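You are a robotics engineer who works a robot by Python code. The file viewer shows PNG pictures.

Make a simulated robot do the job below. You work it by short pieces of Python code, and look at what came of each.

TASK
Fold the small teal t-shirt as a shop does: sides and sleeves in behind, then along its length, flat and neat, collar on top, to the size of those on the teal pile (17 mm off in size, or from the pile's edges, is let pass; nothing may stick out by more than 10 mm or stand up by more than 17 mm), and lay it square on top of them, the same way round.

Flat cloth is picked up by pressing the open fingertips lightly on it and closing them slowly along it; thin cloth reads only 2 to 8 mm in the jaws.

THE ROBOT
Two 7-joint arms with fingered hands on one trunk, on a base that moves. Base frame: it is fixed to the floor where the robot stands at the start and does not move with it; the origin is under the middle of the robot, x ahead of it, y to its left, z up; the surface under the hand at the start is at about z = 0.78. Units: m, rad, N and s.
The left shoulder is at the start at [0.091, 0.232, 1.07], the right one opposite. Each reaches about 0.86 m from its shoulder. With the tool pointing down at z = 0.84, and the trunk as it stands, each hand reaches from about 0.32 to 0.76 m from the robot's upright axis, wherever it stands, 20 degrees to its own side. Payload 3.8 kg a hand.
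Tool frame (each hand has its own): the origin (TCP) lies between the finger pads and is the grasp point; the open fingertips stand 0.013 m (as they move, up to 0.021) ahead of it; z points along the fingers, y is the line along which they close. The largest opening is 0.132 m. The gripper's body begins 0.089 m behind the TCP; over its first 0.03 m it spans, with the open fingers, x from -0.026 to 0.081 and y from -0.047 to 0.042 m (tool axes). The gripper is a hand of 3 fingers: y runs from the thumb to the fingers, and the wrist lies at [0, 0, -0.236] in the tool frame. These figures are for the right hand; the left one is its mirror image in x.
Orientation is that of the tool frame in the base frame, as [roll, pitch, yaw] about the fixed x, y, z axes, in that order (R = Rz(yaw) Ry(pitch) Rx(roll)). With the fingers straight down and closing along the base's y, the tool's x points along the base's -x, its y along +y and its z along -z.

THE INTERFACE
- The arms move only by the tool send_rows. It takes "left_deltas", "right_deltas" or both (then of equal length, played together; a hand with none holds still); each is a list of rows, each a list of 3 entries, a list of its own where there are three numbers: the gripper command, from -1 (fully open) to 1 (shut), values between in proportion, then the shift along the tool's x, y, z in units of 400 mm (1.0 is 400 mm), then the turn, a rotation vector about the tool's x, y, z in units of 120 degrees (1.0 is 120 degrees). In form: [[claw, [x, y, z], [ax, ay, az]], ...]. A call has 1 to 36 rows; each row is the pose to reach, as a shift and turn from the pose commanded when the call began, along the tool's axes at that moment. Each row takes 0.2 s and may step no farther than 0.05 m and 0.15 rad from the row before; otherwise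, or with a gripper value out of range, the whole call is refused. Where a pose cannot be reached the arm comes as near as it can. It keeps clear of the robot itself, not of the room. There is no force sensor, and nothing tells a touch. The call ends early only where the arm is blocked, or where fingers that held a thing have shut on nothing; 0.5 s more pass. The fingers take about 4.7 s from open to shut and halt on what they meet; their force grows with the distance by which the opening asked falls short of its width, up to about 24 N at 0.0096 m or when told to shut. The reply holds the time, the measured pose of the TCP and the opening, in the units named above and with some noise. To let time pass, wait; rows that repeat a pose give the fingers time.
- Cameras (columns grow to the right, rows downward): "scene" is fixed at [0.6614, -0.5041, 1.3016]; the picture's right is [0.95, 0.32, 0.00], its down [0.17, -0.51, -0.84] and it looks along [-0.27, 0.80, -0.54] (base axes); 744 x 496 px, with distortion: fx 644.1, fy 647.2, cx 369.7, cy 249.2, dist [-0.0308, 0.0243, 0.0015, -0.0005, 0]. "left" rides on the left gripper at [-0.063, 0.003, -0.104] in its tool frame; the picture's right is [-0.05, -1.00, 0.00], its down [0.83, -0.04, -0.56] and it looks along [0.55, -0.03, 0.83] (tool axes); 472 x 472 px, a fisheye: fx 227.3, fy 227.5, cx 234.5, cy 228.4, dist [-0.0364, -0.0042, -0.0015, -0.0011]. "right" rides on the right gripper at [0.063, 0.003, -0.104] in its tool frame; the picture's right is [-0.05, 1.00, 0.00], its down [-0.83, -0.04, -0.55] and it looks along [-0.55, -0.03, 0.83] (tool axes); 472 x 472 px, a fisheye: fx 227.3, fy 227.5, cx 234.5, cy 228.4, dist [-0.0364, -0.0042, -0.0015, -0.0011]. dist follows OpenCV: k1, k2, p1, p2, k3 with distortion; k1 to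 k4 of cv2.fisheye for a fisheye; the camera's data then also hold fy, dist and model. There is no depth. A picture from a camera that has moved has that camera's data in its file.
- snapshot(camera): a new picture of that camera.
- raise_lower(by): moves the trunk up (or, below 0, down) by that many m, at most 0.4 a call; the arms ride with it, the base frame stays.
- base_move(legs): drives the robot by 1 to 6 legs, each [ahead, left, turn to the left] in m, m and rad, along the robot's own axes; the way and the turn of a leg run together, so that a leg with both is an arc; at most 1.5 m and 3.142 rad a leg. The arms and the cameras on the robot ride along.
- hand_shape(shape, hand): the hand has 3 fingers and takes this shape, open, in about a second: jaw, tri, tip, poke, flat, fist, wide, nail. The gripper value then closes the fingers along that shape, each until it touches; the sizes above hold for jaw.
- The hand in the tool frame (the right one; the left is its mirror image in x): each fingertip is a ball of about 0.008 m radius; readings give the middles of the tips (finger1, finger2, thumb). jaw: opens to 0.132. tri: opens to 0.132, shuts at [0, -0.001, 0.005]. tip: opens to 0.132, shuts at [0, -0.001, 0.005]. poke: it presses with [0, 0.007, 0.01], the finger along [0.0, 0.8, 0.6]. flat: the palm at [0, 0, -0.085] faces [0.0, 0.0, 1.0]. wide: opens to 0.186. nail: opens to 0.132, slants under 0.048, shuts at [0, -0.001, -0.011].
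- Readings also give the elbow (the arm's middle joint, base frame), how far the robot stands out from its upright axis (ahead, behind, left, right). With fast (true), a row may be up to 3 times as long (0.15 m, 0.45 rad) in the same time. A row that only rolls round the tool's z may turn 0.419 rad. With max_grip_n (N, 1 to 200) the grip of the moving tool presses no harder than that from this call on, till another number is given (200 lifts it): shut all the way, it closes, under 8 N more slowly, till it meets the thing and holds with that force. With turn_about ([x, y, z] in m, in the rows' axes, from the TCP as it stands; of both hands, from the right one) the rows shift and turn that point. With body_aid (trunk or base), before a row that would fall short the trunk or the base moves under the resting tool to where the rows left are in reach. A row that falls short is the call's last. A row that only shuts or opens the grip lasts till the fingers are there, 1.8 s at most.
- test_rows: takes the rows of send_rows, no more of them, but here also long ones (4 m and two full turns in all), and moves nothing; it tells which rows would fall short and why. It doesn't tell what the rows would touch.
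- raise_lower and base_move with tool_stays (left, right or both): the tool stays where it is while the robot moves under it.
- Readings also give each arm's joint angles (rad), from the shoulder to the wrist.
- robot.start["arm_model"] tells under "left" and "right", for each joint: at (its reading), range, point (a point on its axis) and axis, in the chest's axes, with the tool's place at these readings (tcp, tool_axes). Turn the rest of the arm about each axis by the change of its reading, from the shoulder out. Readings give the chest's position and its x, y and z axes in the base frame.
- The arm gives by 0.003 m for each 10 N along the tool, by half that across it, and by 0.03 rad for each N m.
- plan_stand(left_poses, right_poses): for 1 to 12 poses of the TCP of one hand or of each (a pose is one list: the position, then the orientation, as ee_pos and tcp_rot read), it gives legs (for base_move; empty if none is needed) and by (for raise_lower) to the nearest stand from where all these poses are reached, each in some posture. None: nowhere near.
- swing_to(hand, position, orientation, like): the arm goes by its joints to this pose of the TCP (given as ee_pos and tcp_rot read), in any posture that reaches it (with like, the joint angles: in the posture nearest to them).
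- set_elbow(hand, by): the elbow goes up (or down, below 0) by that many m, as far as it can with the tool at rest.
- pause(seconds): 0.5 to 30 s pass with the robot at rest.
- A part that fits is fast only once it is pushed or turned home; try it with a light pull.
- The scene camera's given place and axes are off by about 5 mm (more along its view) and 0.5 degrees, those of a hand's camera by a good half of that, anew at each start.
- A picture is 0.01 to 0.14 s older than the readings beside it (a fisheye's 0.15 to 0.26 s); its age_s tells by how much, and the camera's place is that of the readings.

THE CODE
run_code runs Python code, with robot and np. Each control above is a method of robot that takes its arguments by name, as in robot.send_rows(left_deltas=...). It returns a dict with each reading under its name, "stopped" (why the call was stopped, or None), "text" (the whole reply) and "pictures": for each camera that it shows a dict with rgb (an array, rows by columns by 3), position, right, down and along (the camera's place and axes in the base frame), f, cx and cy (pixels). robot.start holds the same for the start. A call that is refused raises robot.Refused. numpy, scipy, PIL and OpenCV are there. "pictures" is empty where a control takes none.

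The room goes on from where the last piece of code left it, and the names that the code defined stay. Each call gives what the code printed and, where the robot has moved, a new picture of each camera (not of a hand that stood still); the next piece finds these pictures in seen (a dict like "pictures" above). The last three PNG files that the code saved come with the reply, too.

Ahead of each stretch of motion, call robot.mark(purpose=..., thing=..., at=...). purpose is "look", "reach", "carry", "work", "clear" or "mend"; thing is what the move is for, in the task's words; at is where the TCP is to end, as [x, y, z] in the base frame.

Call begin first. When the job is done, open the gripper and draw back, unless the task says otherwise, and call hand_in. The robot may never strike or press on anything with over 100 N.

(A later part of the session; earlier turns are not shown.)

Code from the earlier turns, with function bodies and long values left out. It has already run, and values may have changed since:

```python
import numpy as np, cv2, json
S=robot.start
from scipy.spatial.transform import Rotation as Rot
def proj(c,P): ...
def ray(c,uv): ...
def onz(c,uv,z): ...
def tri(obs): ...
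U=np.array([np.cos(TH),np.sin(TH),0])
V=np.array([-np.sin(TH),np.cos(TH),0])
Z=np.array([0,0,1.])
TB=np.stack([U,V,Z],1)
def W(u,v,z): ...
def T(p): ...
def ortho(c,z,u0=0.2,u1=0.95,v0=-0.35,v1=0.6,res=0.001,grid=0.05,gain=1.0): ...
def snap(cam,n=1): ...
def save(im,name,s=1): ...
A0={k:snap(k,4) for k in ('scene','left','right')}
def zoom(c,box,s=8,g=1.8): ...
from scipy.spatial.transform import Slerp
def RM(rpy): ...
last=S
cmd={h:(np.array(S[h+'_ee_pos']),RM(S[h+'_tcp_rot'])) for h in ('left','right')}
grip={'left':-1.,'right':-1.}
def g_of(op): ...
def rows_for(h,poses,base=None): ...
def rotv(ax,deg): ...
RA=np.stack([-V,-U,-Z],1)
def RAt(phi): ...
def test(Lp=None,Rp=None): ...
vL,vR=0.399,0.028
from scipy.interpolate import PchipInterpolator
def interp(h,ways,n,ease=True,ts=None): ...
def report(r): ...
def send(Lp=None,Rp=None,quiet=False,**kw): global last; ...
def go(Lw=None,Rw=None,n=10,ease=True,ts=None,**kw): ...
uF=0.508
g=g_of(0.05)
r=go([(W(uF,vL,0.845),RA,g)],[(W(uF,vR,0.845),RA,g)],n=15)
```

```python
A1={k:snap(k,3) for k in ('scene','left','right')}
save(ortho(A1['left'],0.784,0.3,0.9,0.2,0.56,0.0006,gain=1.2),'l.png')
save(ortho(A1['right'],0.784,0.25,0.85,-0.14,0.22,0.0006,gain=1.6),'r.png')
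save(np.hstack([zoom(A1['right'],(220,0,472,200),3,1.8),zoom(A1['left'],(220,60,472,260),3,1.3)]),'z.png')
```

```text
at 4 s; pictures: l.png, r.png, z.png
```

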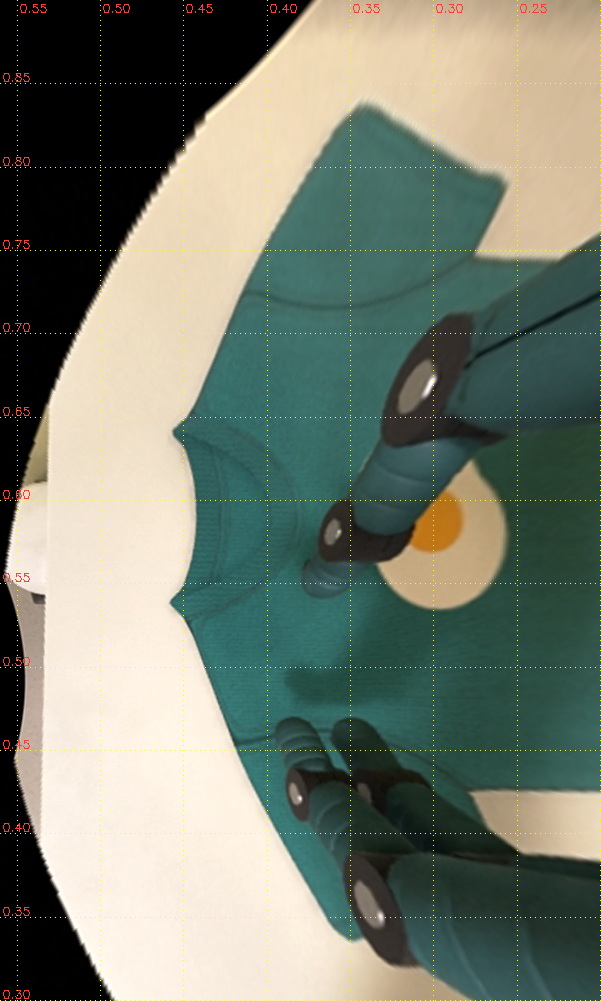

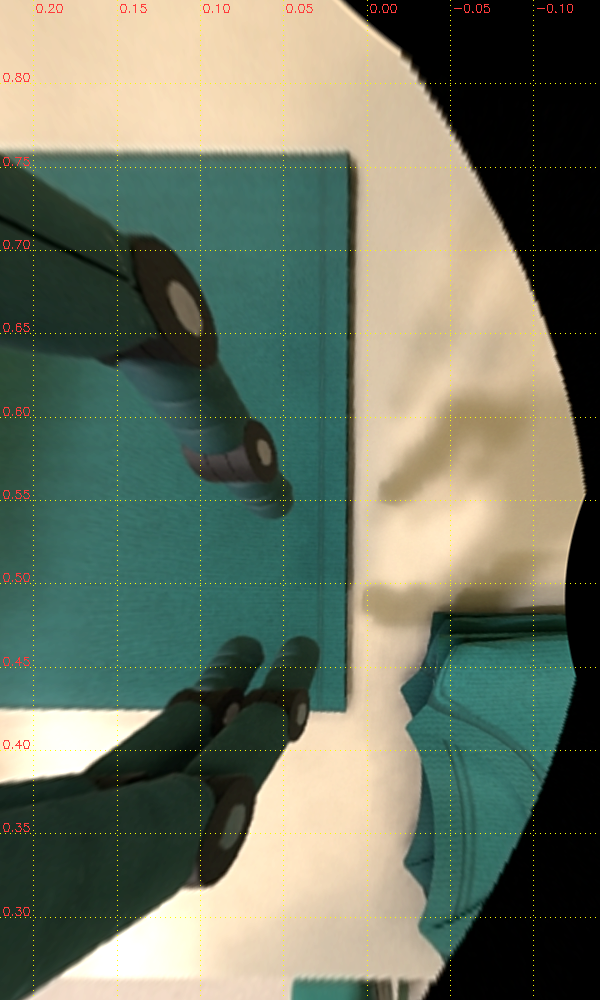

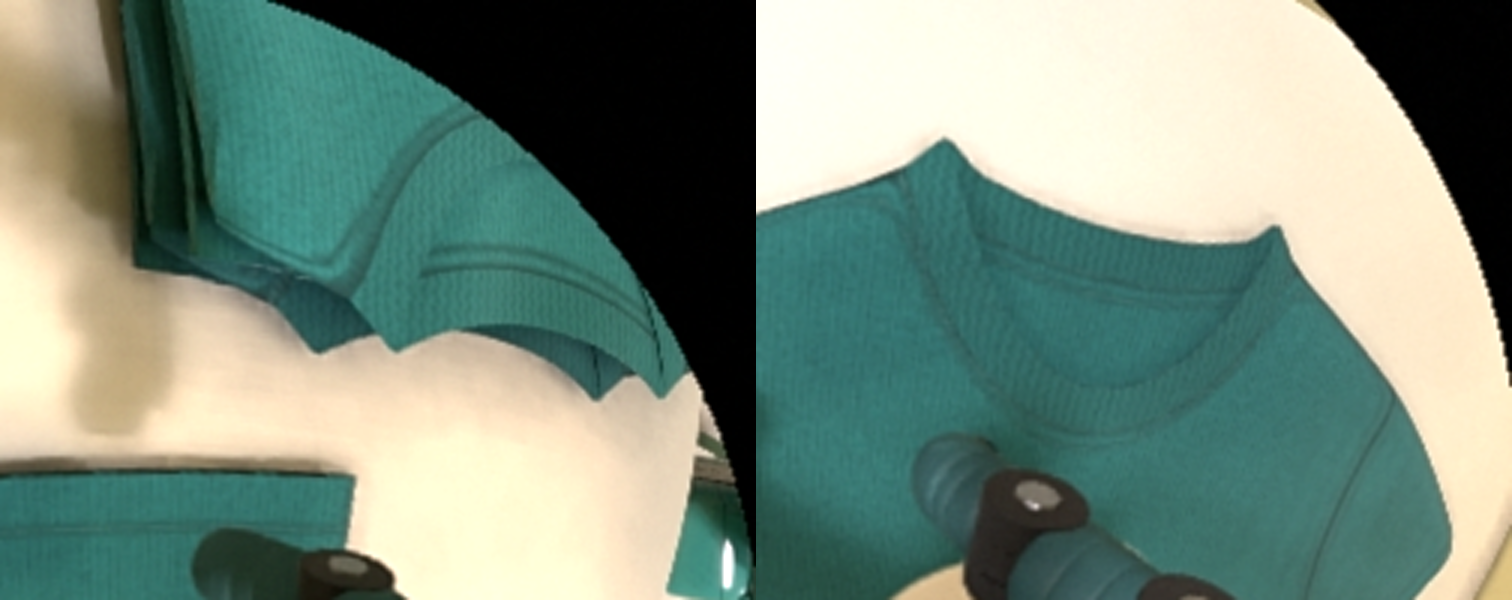

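```python
uL,uR=0.507,0.505; vL,vR=0.408,0.029
r=go([(W(uL,vL,0.793),RA,g)],[(W(uR,vR,0.796),RA,g)],n=6)
def avg(n=6):
    rs=[robot.snapshot(camera='left') for i in range(n)]
    if 'left_ee_pos' not in rs[0]: print(rs[0].keys()); return
    for h in ('left','right'):
        p=np.mean([x[h+'_ee_pos'] for x in rs],0); t=np.mean([x[h+'_fingertips'] for x in rs],0)
        print(h,np.round(T(p),4),'err',np.round(T(p-cmd[h][0])*1000,1),np.round(t*1000,1).tolist(),np.mean([x[h+'_opening'] for x in rs]))
avg()
```

```text
t 5.3 stopped None
left uvz [0.5076 0.4073 0.7926] err mm [ 0.6 -0.7 -0.4] rot err [-0.     0.006  0.002] open 0.0509
   tips [[-0.0123, 0.0336, 0.0049], [0.0124, 0.0333, 0.0057], [-0.0001, -0.0341, 0.0041]] tip z [0.7879 0.7871 0.7883]
right uvz [0.5047 0.0289 0.7969] err mm [-0.3 -0.1  0.9] rot err [-0.004  0.002 -0.001] open 0.0493
   tips [[0.0116, 0.033, 0.0051], [-0.012, 0.033, 0.0046], [0.0007, -0.0335, 0.0039]] tip z [0.7919 0.7923 0.7929]
dict_keys(['stopped', 'text', 'taken', 'pictures'])
at 5 s; pictures: scene, right, left
```

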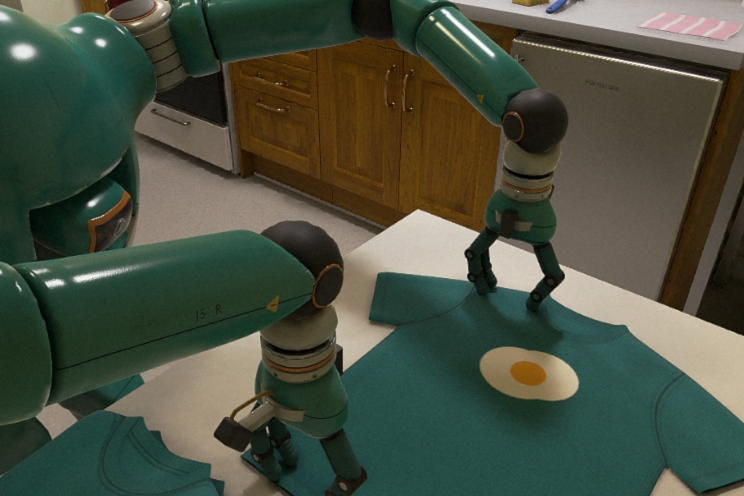

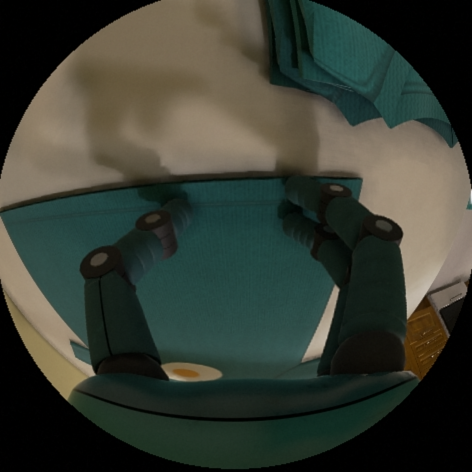

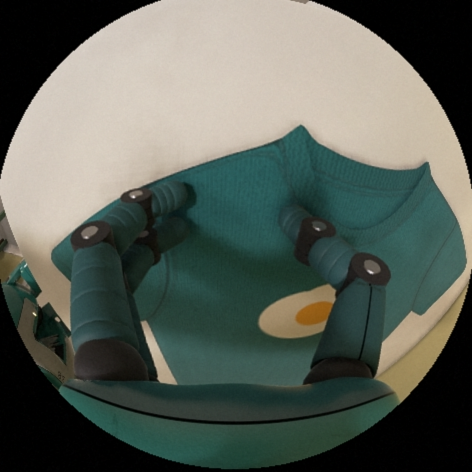

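```python
A2={k:snap(k,3) for k in ('scene','left','right')}
def plane_fit(c1,c2,box,zs):
    out=[]
    for z in zs:
        a=ortho(c1,z,*box,0.0005,grid=0).astype(np.float32).mean(2); b=ortho(c2,z,*box,0.0005,grid=0).astype(np.float32).mean(2)
        f=lambda x: cv2.GaussianBlur(x,(0,0),1.5)-cv2.GaussianBlur(x,(0,0),6)
        a=f(a);b=f(b)
        res=cv2.matchTemplate(b,a[8:-8,8:-8],cv2.TM_CCOEFF_NORMED)
        out.append((round(z,4),round(float(res.max()),3),tuple(int(i)-8 for i in np.unravel_index(res.argmax(),res.shape))))
    return out
print(plane_fit(A1['left'],A2['left'],(0.46,0.70,0.425,0.47),np.arange(0.772,0.79,0.002)))
print(plane_fit(A1['right'],A2['right'],(0.40,0.72,-0.005,0.017),np.arange(0.774,0.792,0.002)))
save(np.hstack([zoom(A2['right'],(130,140,380,260),3,2.2),zoom(A2['left'],(110,120,360,240),3,1.6)]),'z.png')
save(zoom(A2['scene'],(440,240,580,330),7,1.6),'z2.png')
print(tri([(A1['left'],(283,106)),(A2['left'],(301,124))]),tri([(A1['right'],(338,159)),(A2['right'],(362,178))]))
```

```text
[(np.float64(0.772), 0.972, (-1, 0)), (np.float64(0.774), 0.969, (0, -1)), (np.float64(0.776), 0.96, (1, -1)), (np.float64(0.778), 0.937, (2, -1)), (np.float64(0.78), 0.907, (2, -2)), (np.float64(0.782), 0.888, (3, -2)), (np.float64(0.784), 0.858, (4, -2)), (np.float64(0.786), 0.819, (5, -2)), (np.float64(0.788), 0.786, (5, -3)), (np.float64(0.79), 0.751, (6, -3))]
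[(np.float64(0.774), 0.86, (8, 0)), (np.float64(0.776), 0.872, (8, 0)), (np.float64(0.778), 0.881, (8, 1)), (np.float64(0.78), 0.89, (8, 1)), (np.float64(0.782), 0.893, (8, 1)), (np.float64(0.784), 0.888, (8, 1)), (np.float64(0.786), 0.897, (-4, 2)), (np.float64(0.788), 0.898, (-4, 2)), (np.float64(0.79), 0.9, (-6, 3)), (np.float64(0.792), 0.906, (-6, 3))]
(array([0.66793699, 0.23934119, 0.77044297]), [array([ 0.3, -0.3]), array([-0.4,  0.3])]) (array([ 0.39624324, -0.13014426,  0.7713395 ]), [array([ 0.1, -0.2]), array([-0.1,  0.2])])
at 5 s; pictures: z.png, z2.png
```

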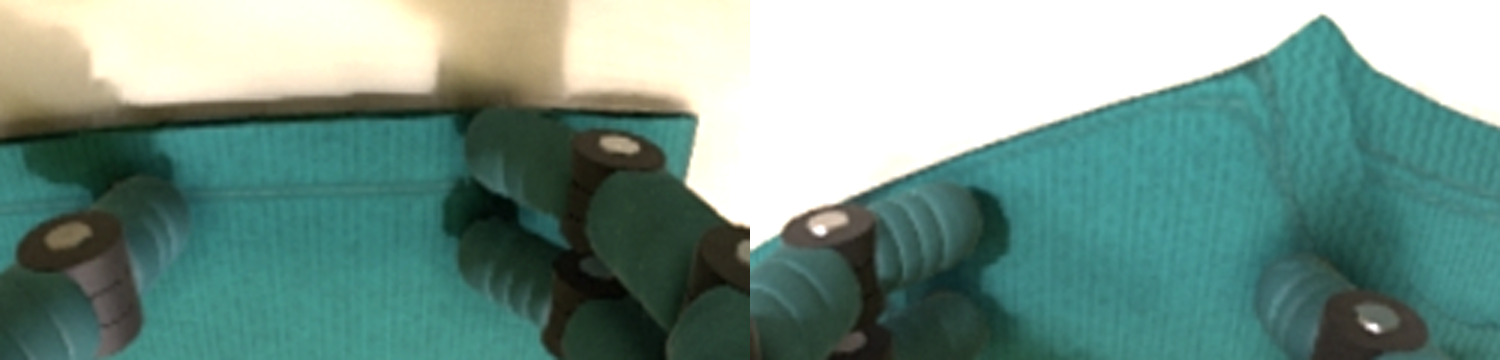

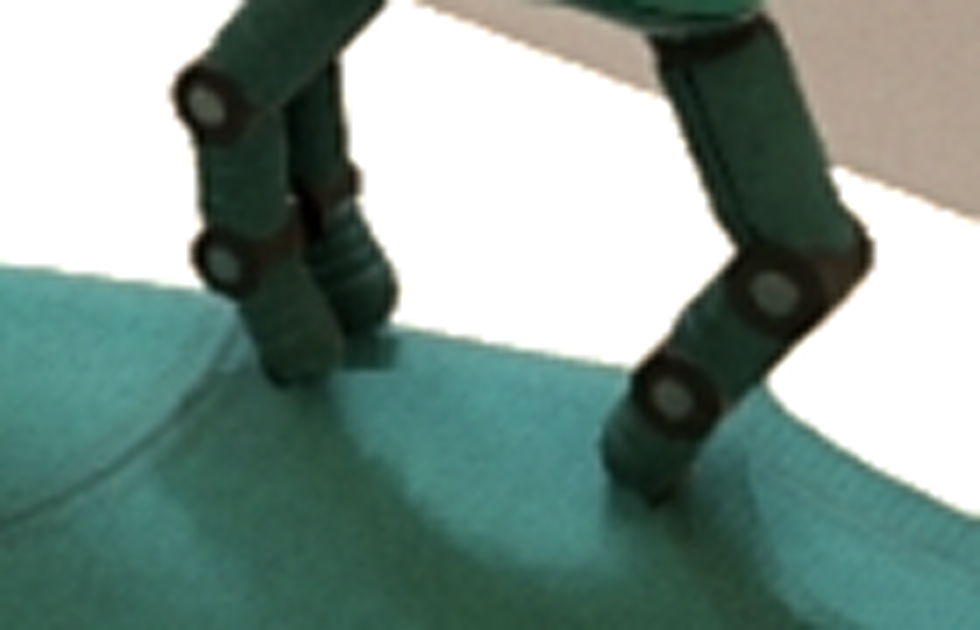

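```python
zL,zR=0.788,0.791
r=go([(W(uL,vL,zL),RA,g)],[(W(uR,vR+0.001,zR),RA,g)],n=2)
```

```text
t 6.0 stopped None
left uvz [0.5068 0.4069 0.7902] err mm [-0.2 -1.1  2.2] rot err [0.002 0.006 0.002] open 0.0509
   tips [[-0.0123, 0.0336, 0.0049], [0.0124, 0.0333, 0.0057], [-0.0001, -0.0341, 0.0041]] tip z [0.7855 0.7847 0.7859]
right uvz [0.5039 0.0292 0.7959] err mm [-1.1 -0.8  4.9] rot err [-0.004  0.004 -0.   ] open 0.0499
   tips [[0.0129, 0.032, 0.0052], [-0.0118, 0.0317, 0.0055], [0.0007, -0.0335, 0.0039]] tip z [0.7909 0.7905 0.7919]
at 6 s; pictures: scene
```

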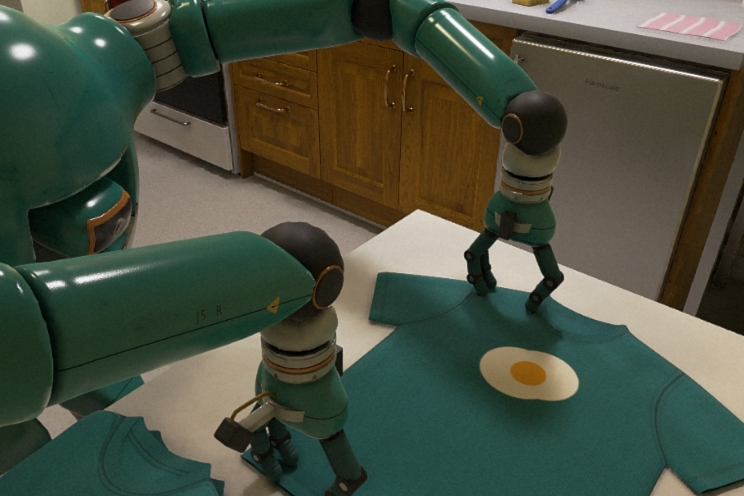

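```python
zL,zR=0.7885,0.7942
robot.mark(purpose='reach',thing='small teal t-shirt: pinch the near fold line',at=W(uR,vR,zR).tolist())
ops=[0.05,0.046,0.042,0.038,0.034,0.030,0.026,0.022]
r=send([(W(uL,vL,zL),RA,g_of(o)) for o in ops],[(W(uR,vR,zR),RA,g_of(o)) for o in ops])
B={k:snap(k,2) for k in ('scene','left','right')}
save(np.hstack([zoom(B['right'],(130,120,380,280),3,2.2),zoom(B['left'],(110,120,360,280),3,1.6)]),'z.png')
```

```text
t 10.1 stopped None
left uvz [0.5064 0.4074 0.7886] err mm [-0.6 -0.6  0.1] rot err [-0.     0.004  0.002] open 0.0176
   tips [[-0.0125, 0.0114, 0.0031], [0.0124, 0.0106, 0.0023], [0.0003, -0.0099, 0.0009]] tip z [0.7855 0.7863 0.7877]
right uvz [0.5056 0.029  0.7963] err mm [ 0.6 -0.   2.1] rot err [-0.002 -0.002 -0.001] open 0.0211
   tips [[0.0118, 0.0165, 0.0051], [-0.0126, 0.0178, 0.0055], [0.0004, -0.0198, 0.0032]] tip z [0.7912 0.7907 0.7931]
at 10 s; pictures: scene, right, left, z.png
```

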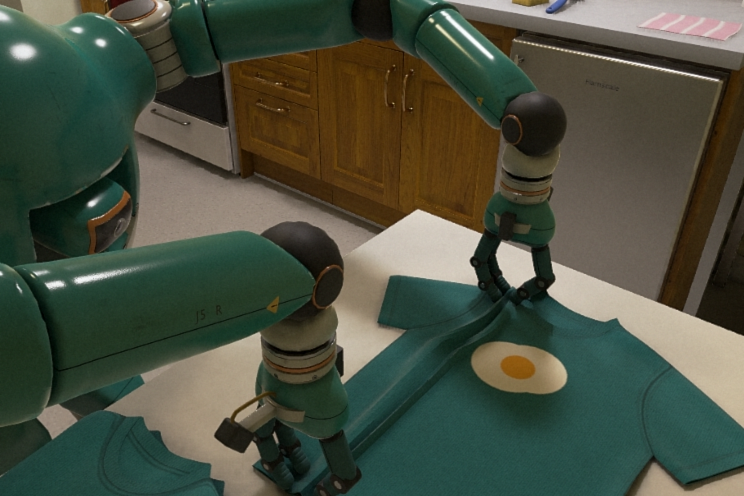

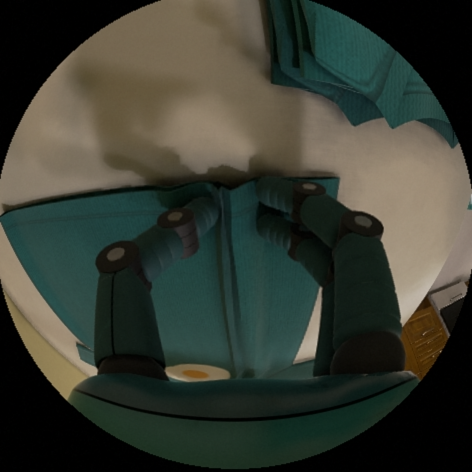

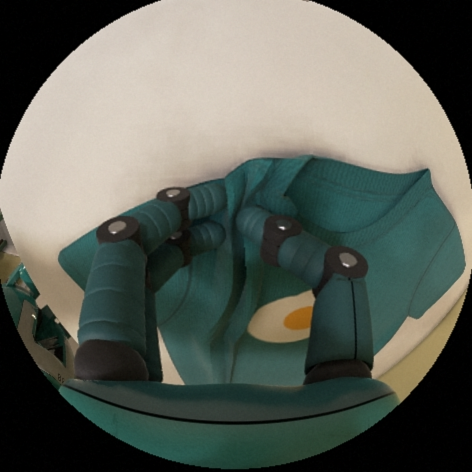

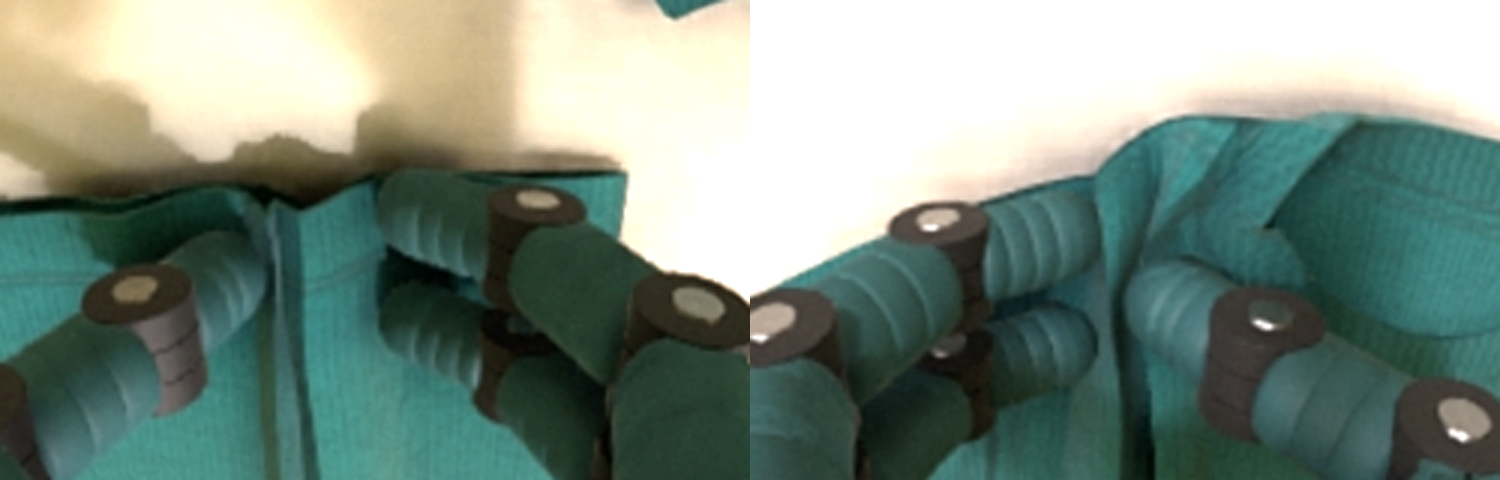

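```python
print(last['time'], grip)
ops=[0.017,0.012,0.0,0.0]
r=send([(W(uL,vL,zL),RA,g_of(o)) for o in ops],[(W(uR,vR,zR),RA,g_of(o)) for o in ops])
robot.mark(purpose='work',thing='small teal t-shirt: lift by the fold line to fold the sides behind',at=W(0.47,vR,1.16).tolist())
r=go([(W(uL,vL+0.001,zL+0.06),RAt(5),1)],[(W(uR,vR-0.001,zR+0.06),RAt(5),1)],n=5)
B={k:snap(k,2) for k in ('scene','left','right')}
save(np.hstack([zoom(B['right'],(130,120,380,280),3,2.2),zoom(B['left'],(110,120,360,280),3,1.6)]),'z.png')
```

```text
10.1 {'left': 0.6666666666666667, 'right': 0.6666666666666667}
t 12.4 stopped None
left uvz [0.5065 0.4073 0.7891] err mm [-0.5 -0.7  0.6] rot err [ 0.     0.004 -0.   ] open 0.0086
   tips [[-0.012, 0.0081, 0.0029], [0.0115, 0.0076, 0.0032], [0.0003, -0.0067, 0.0008]] tip z [0.7862 0.7859 0.7883]
right uvz [0.5046 0.0293 0.7949] err mm [-0.4  0.3  0.7] rot err [-0.002  0.    -0.001] open 0.0077
   tips [[0.0119, 0.0086, 0.0028], [-0.0122, 0.0094, 0.0031], [0.0008, -0.0066, 0.0006]] tip z [0.7921 0.7918 0.7943]
t 13.9 stopped None
left uvz [0.5069 0.4089 0.8485] err mm [-0.1 -0.1  0. ] rot err [-0.004  0.002  0.002] open 0.008
   tips [[-0.0123, 0.0073, 0.0034], [0.0118, 0.0068, 0.0028], [0.0003, -0.0067, 0.0008]] tip z [0.8444 0.8452 0.8483]
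right uvz [0.5049 0.0279 0.8541] err mm [-0.1 -0.1 -0.1] rot err [-0.002  0.003 -0.002] open 0.0064
   tips [[0.0116, 0.0069, 0.0031], [-0.0119, 0.0082, 0.0035], [0.0008, -0.0066, 0.0006]] tip z [0.8505 0.8499 0.8541]
at 14 s; pictures: scene, right, left, z.png
```

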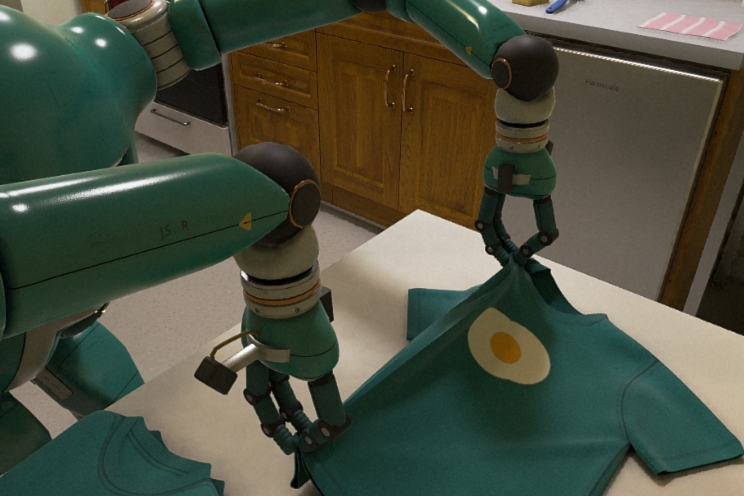

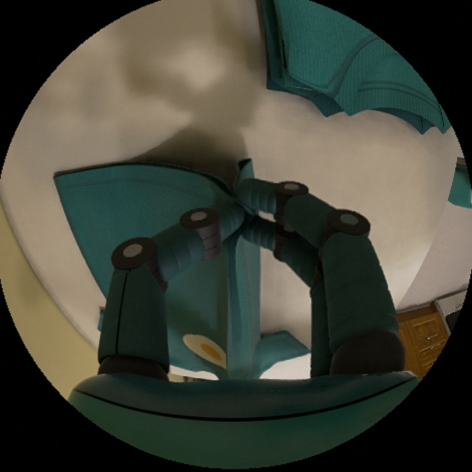

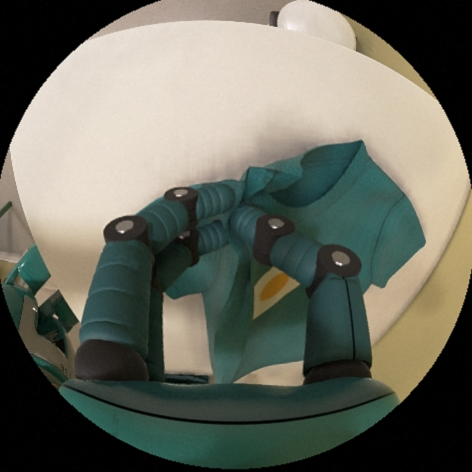

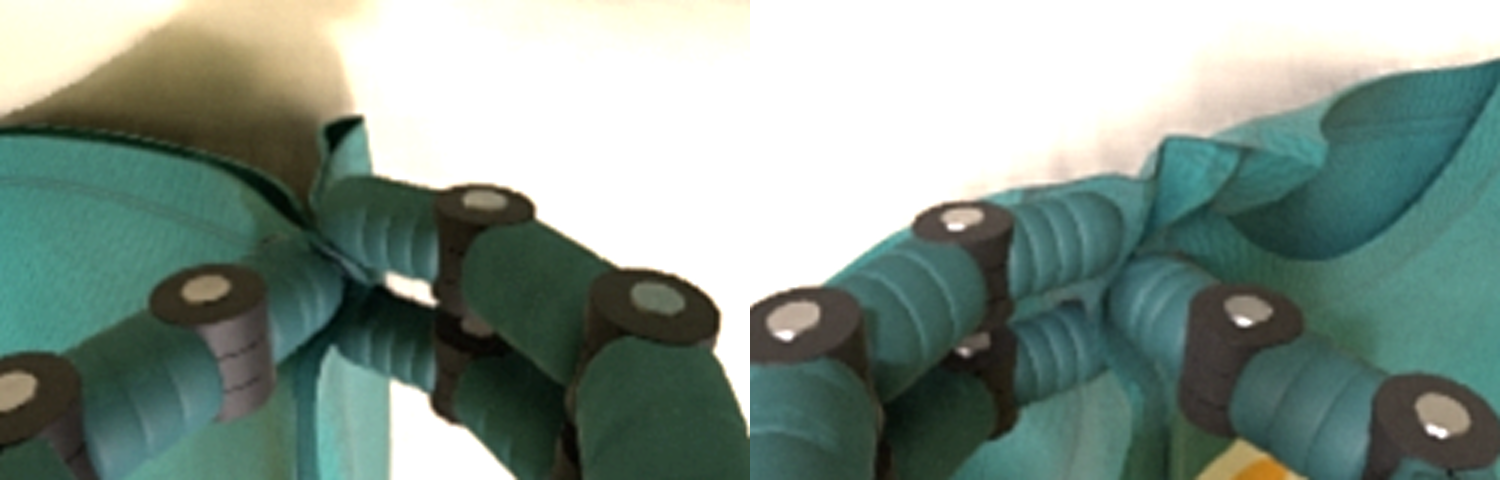

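```python
tL,tR=0.7745,0.780
def both(u,h,phi,g=1,s=0.002,du=0,dh=0):
    return (W(u+0.001+du,vL+s,tL+h+dh),RAt(phi),g),(W(u-0.001,vR-s,tR+h),RAt(phi),g)
def goboth(ws,n,**kw):
    return go([w[0] for w in ws],[w[1] for w in ws],n=n,**kw)
r=goboth([both(0.50,0.22,20),both(0.48,0.365,30)],16)
```

```text
t 17.9 stopped None
left uvz [0.4812 0.4099 1.1392] err mm [ 0.2 -0.1 -0.3] rot err [ 0.002  0.    -0.   ] open 0.0054
   tips [[-0.0124, 0.006, 0.0029], [0.012, 0.0073, 0.0033], [0.0004, -0.0074, 0.002]] tip z [1.1337 1.1327 1.1412]
right uvz [0.4789 0.0277 1.1448] err mm [-0.1  0.7 -0.2] rot err [-0.     0.002  0.004] open 0.0061
   tips [[0.0116, 0.0069, 0.0031], [-0.0119, 0.0082, 0.0035], [0.0008, -0.0066, 0.0006]] tip z [1.1387 1.1377 1.1476]
at 18 s; pictures: scene, right, left
```

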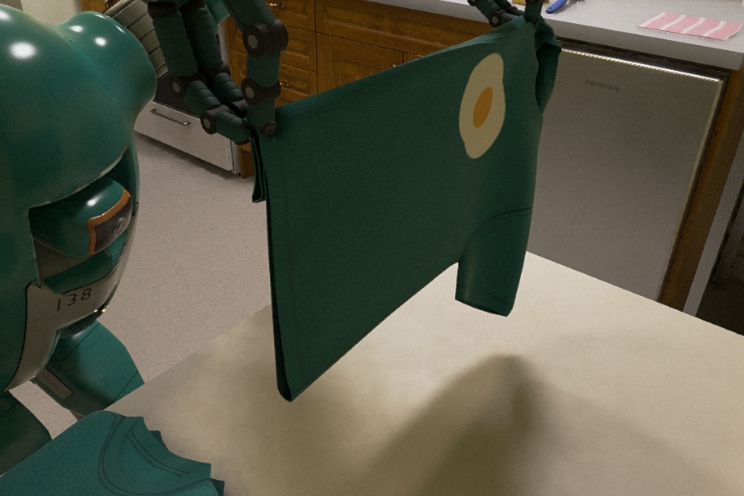

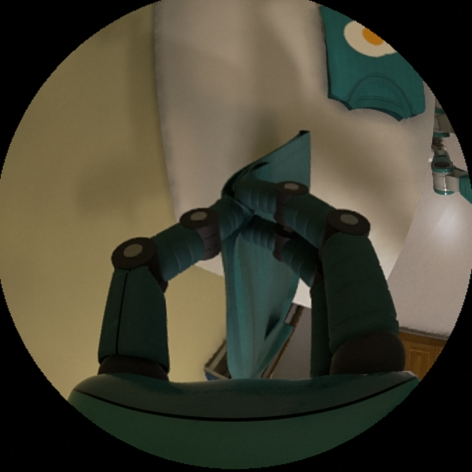

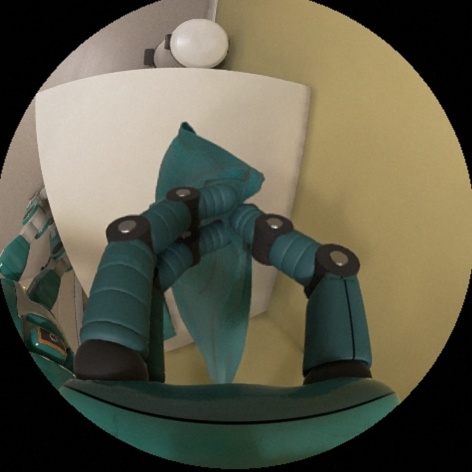

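```python
C={k:snap(k,3) for k in ('scene','left','right')}
def vplane(c,u,v0=-0.05,v1=0.5,z0=0.76,z1=1.2,res=0.0006,grid=0.05,gain=1.5):
    zs=np.arange(z1,z0,-res); vs=np.arange(v0,v1,res)
    A,B=np.meshgrid(zs,vs,indexing='ij')
    uv=proj(c,u*U+B[...,None]*V+A[...,None]*Z).astype(np.float32)
    im=np.clip(cv2.remap(c['rgb'],uv[...,0],uv[...,1],cv2.INTER_CUBIC)*float(gain),0,255).astype(np.uint8).copy()
    for x in np.arange(np.ceil(z0/grid)*grid,z1,grid):
        r=int(round((z1-x)/res))
        if r<im.shape[0]: im[r,::5]=(255,255,0); cv2.putText(im,f'{x:.2f}',(2,r-2),0,0.4,(255,60,60),1)
    for y in np.arange(np.ceil(v0/grid)*grid,v1,grid):
        r=int(round((y-v0)/res))
        if r<im.shape[1]: im[::5,r]=(255,255,0); cv2.putText(im,f'{y:.2f}',(r+2,12),0,0.4,(255,60,60),1)
    return im
save(vplane(C['scene'],0.487),'v.png')
save(np.hstack([zoom(C['right'],(180,100,350,390),3,2.0),zoom(C['left'],(130,100,300,390),3,1.6)]),'z.png')
for h in ('left','right'):
    p=np.array(last[h+'_ee_pos']);Rm=RM(last[h+'_tcp_rot'])
    print(h,[np.round(proj(C['scene'],p+Rm@np.array(t)),1) for t in last[h+'_fingertips']])
p,e=tri([(C['scene'],(290,401)),(C['right'],(306,131))]);print(T(p),e)
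save(zoom(C['scene'],(180,60,330,220),5,2.2),'z2.png')
```

```text
left [array([527.6,  21.3]), array([515.9,  26.4]), array([532.4,  17.9])]
right [array([237.6, 127.7]), array([262.9, 118.5]), array([259.3, 113.8])]
[0.49858402 0.01767947 0.90015632] [array([-0.7,  0.4]), array([-0.2,  0.4])]
at 19 s; pictures: v.png, z.png, z2.png
```

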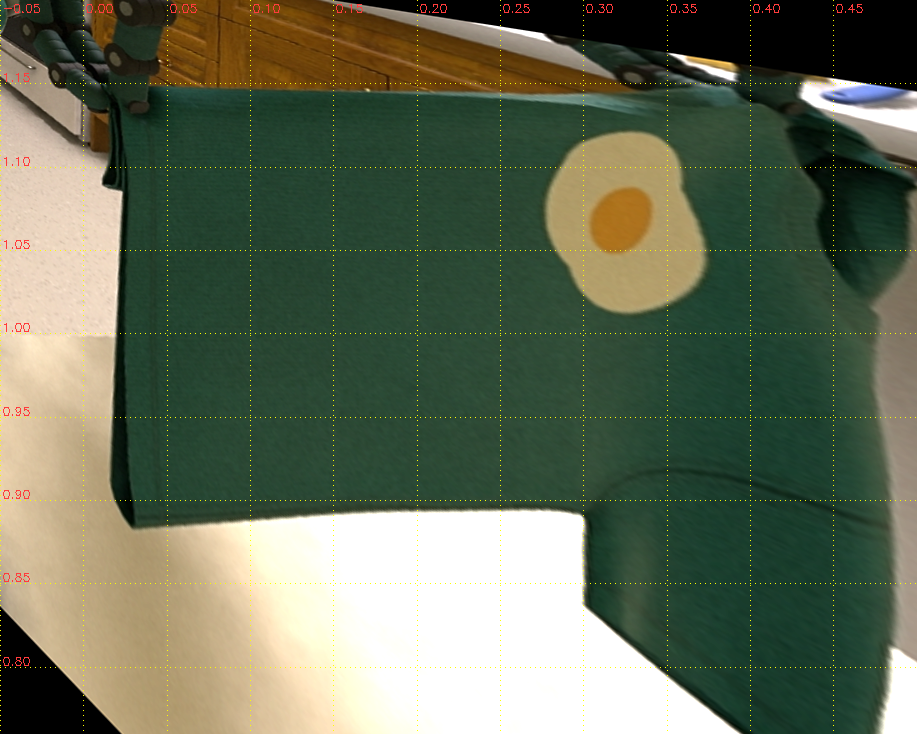

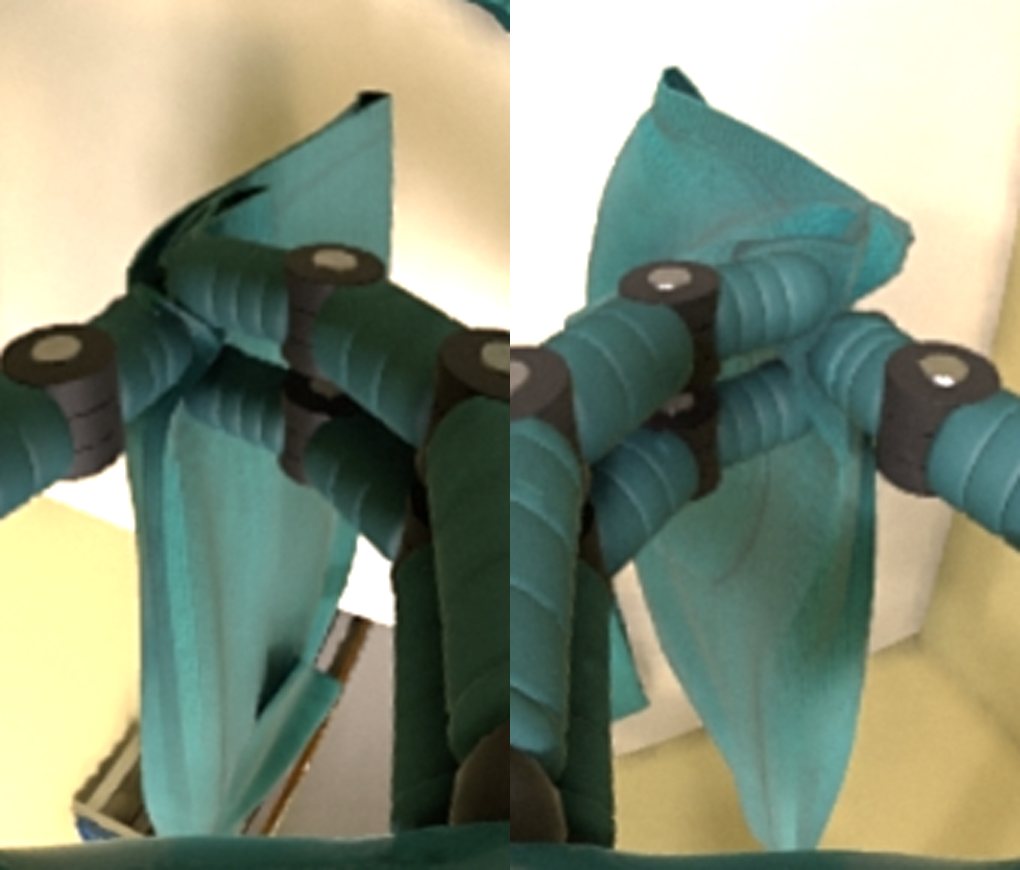

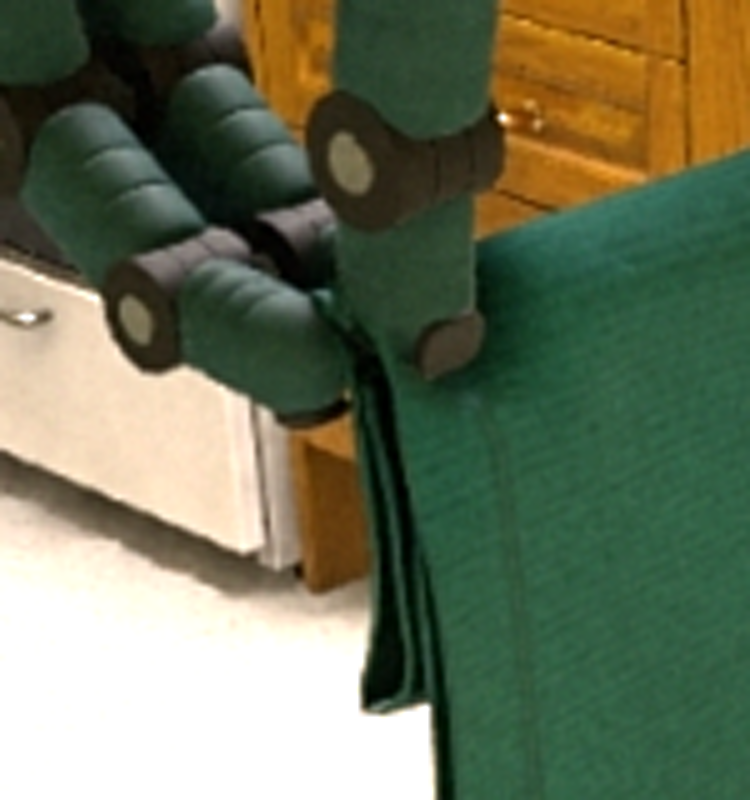

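```python
robot.mark(purpose='work',thing='small teal t-shirt: lay the far sleeve and side down, to go behind',at=W(0.675,vR,0.946).tolist())
r=goboth([both(0.675,0.168,30)],16)
D={k:snap(k,2) for k in ('scene','left','right')}
save(ortho(D['scene'],0.784,0.4,0.8,-0.05,0.55,0.0006,gain=1.4),'o.png')
```

```text
t 22.6 stopped None
left uvz [0.6764 0.4092 0.9417] err mm [ 0.4 -0.8 -0.8] rot err [ 0.004 -0.002 -0.001] open 0.0054
   tips [[-0.0124, 0.006, 0.0029], [0.0123, 0.0076, 0.0033], [0.0004, -0.0074, 0.002]] tip z [0.9362 0.935  0.9437]
right uvz [0.674  0.0271 0.9479] err mm [-0.   0.1 -0.1] rot err [-0.     0.002  0.004] open 0.0061
   tips [[0.0116, 0.0069, 0.0031], [-0.0119, 0.0082, 0.0035], [0.0008, -0.0066, 0.0006]] tip z [0.9418 0.9408 0.9507]
at 23 s; pictures: scene, right, left, o.png
```

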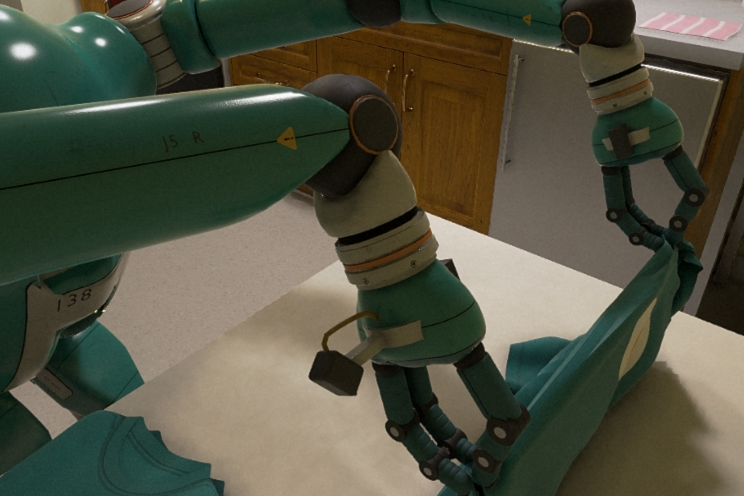

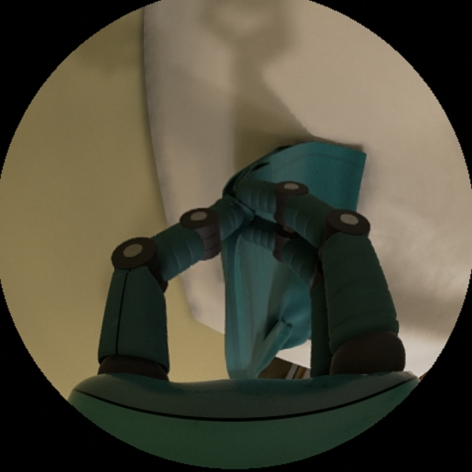

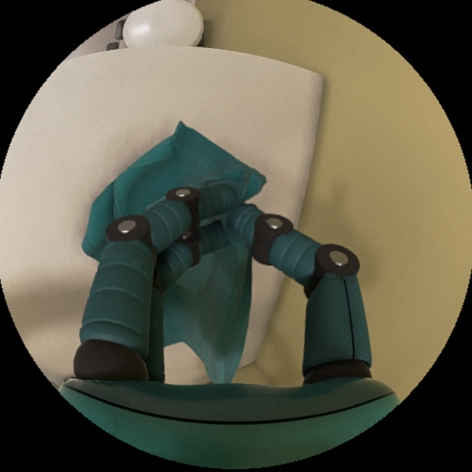

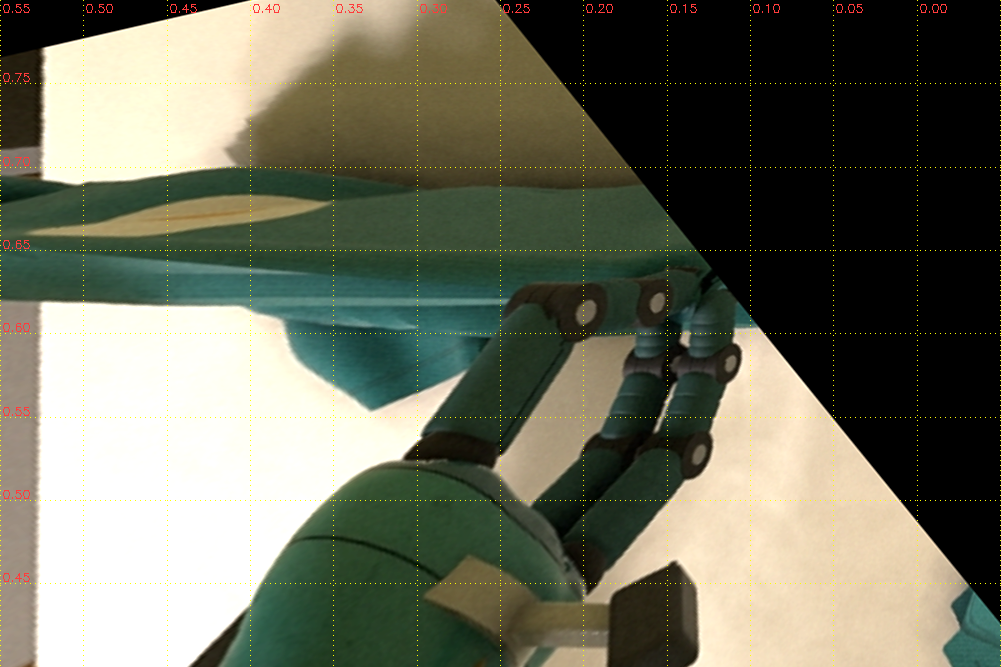

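```python
save(np.hstack([zoom(D['right'],(200,120,390,390),3,2.0),zoom(D['left'],(60,110,290,380),3,1.8)]),'z.png')
save(zoom(D['scene'],(480,220,720,440),4,1.8),'z2.png')
save(np.hstack([ortho(D['left'],0.779,0.48,0.78,0.15,0.52,0.0005,gain=1.6),ortho(D['right'],0.784,0.48,0.78,-0.03,0.34,0.0005,gain=1.8)]),'o.png')
```

```text
at 23 s; pictures: z.png, z2.png, o.png
```

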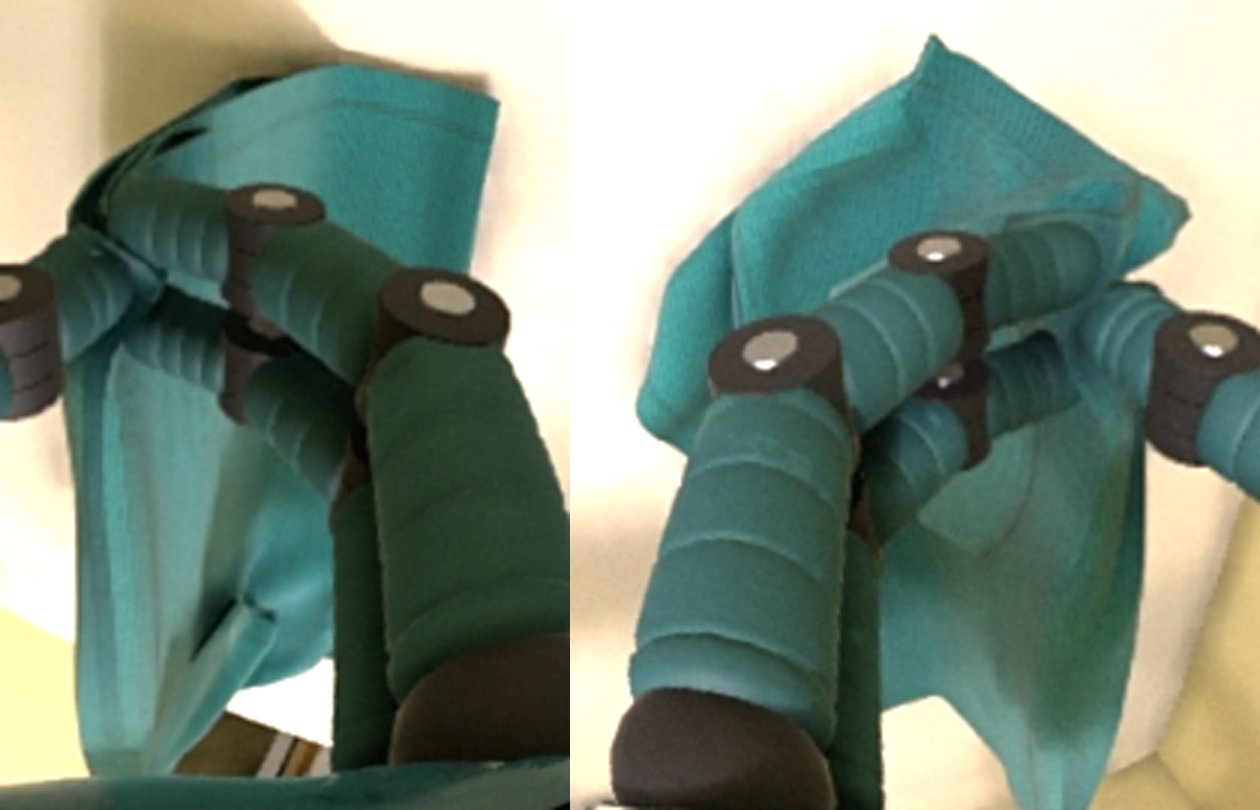

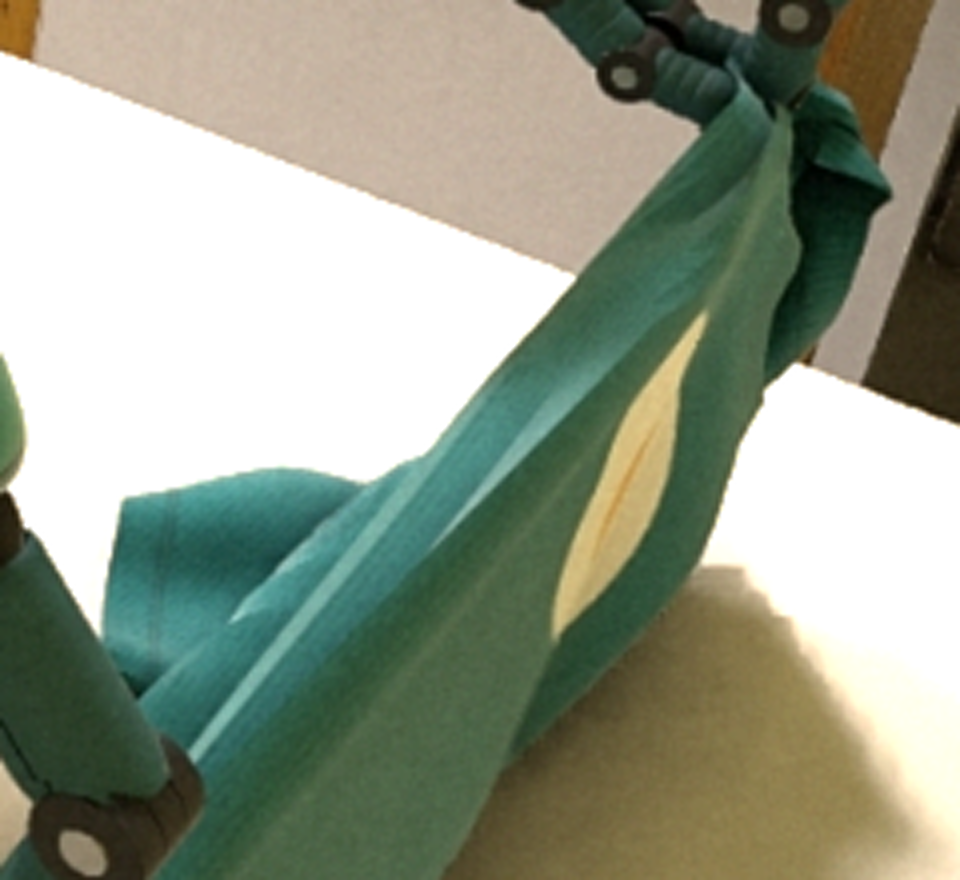

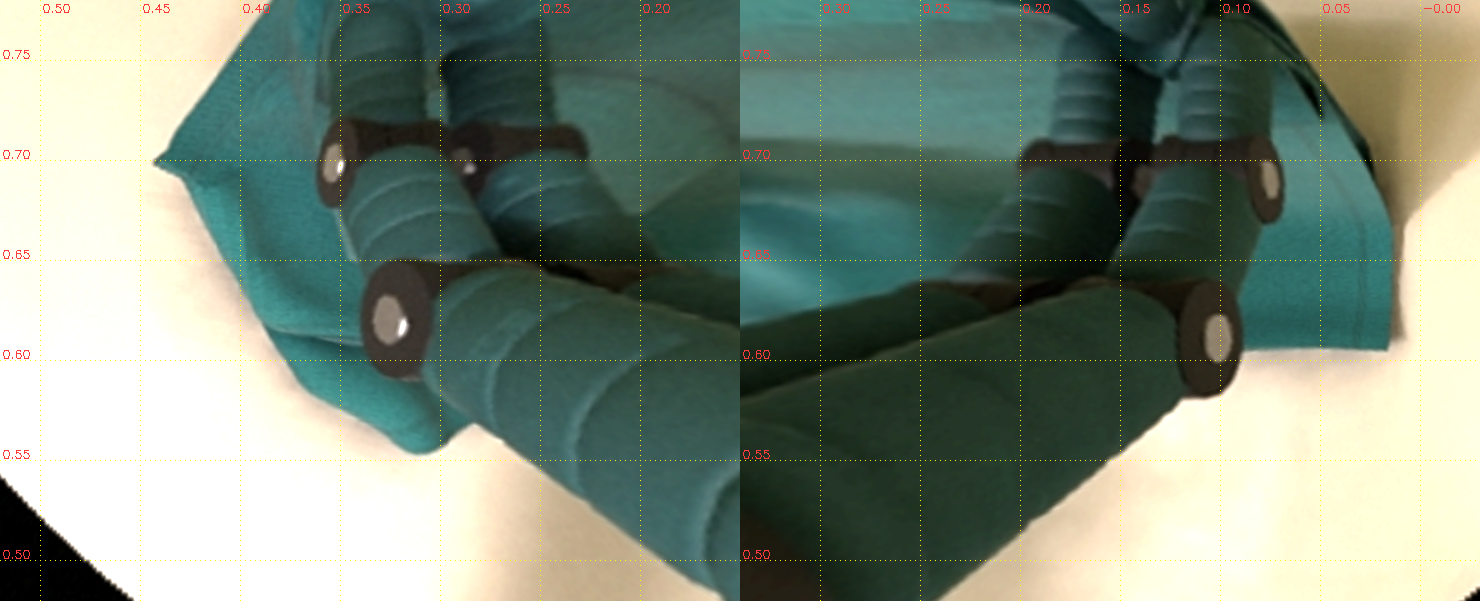

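```python
robot.mark(purpose='work',thing='small teal t-shirt: lay the front over the folded sides',at=W(0.515,vR,0.798).tolist())
def LL(u,h,phi=30,g=1,v=None): return (W(u,vL+0.002 if v is None else v,tL+h),RAt(phi),g)
def RR(u,h,phi=30,g=1,v=None): return (W(u,vR-0.002 if v is None else v,tR+h),RAt(phi),g)
r=go([LL(0.668,0.146),LL(0.585,0.066)],[RR(0.658,0.153),RR(0.573,0.072)],n=12,ts=[0.2,1])
E={k:snap(k,2) for k in ('scene','left','right')}
save(ortho(E['scene'],0.787,0.4,0.8,-0.05,0.55,0.0006,gain=1.4),'o1.png')
save(np.hstack([ortho(E['left'],0.782,0.48,0.78,0.15,0.52,0.0005,gain=1.6),ortho(E['right'],0.787,0.48,0.78,-0.03,0.34,0.0005,gain=1.8)]),'o.png')
```

```text
t 25.6 stopped None
left uvz [0.5852 0.4097 0.8411] err mm [ 0.2 -0.3  0.6] rot err [ 0.002 -0.002 -0.   ] open 0.0054
   tips [[-0.0124, 0.006, 0.0029], [0.0123, 0.0076, 0.0033], [0.0004, -0.0074, 0.002]] tip z [0.8356 0.8344 0.8431]
right uvz [0.5725 0.0274 0.8521] err mm [-0.5  0.4  0.1] rot err [-0.     0.     0.004] open 0.0061
   tips [[0.0116, 0.0069, 0.0031], [-0.0119, 0.0082, 0.0035], [0.0008, -0.0066, 0.0006]] tip z [0.846  0.845  0.8549]
at 26 s; pictures: scene, right, left, o1.png, o.png
```

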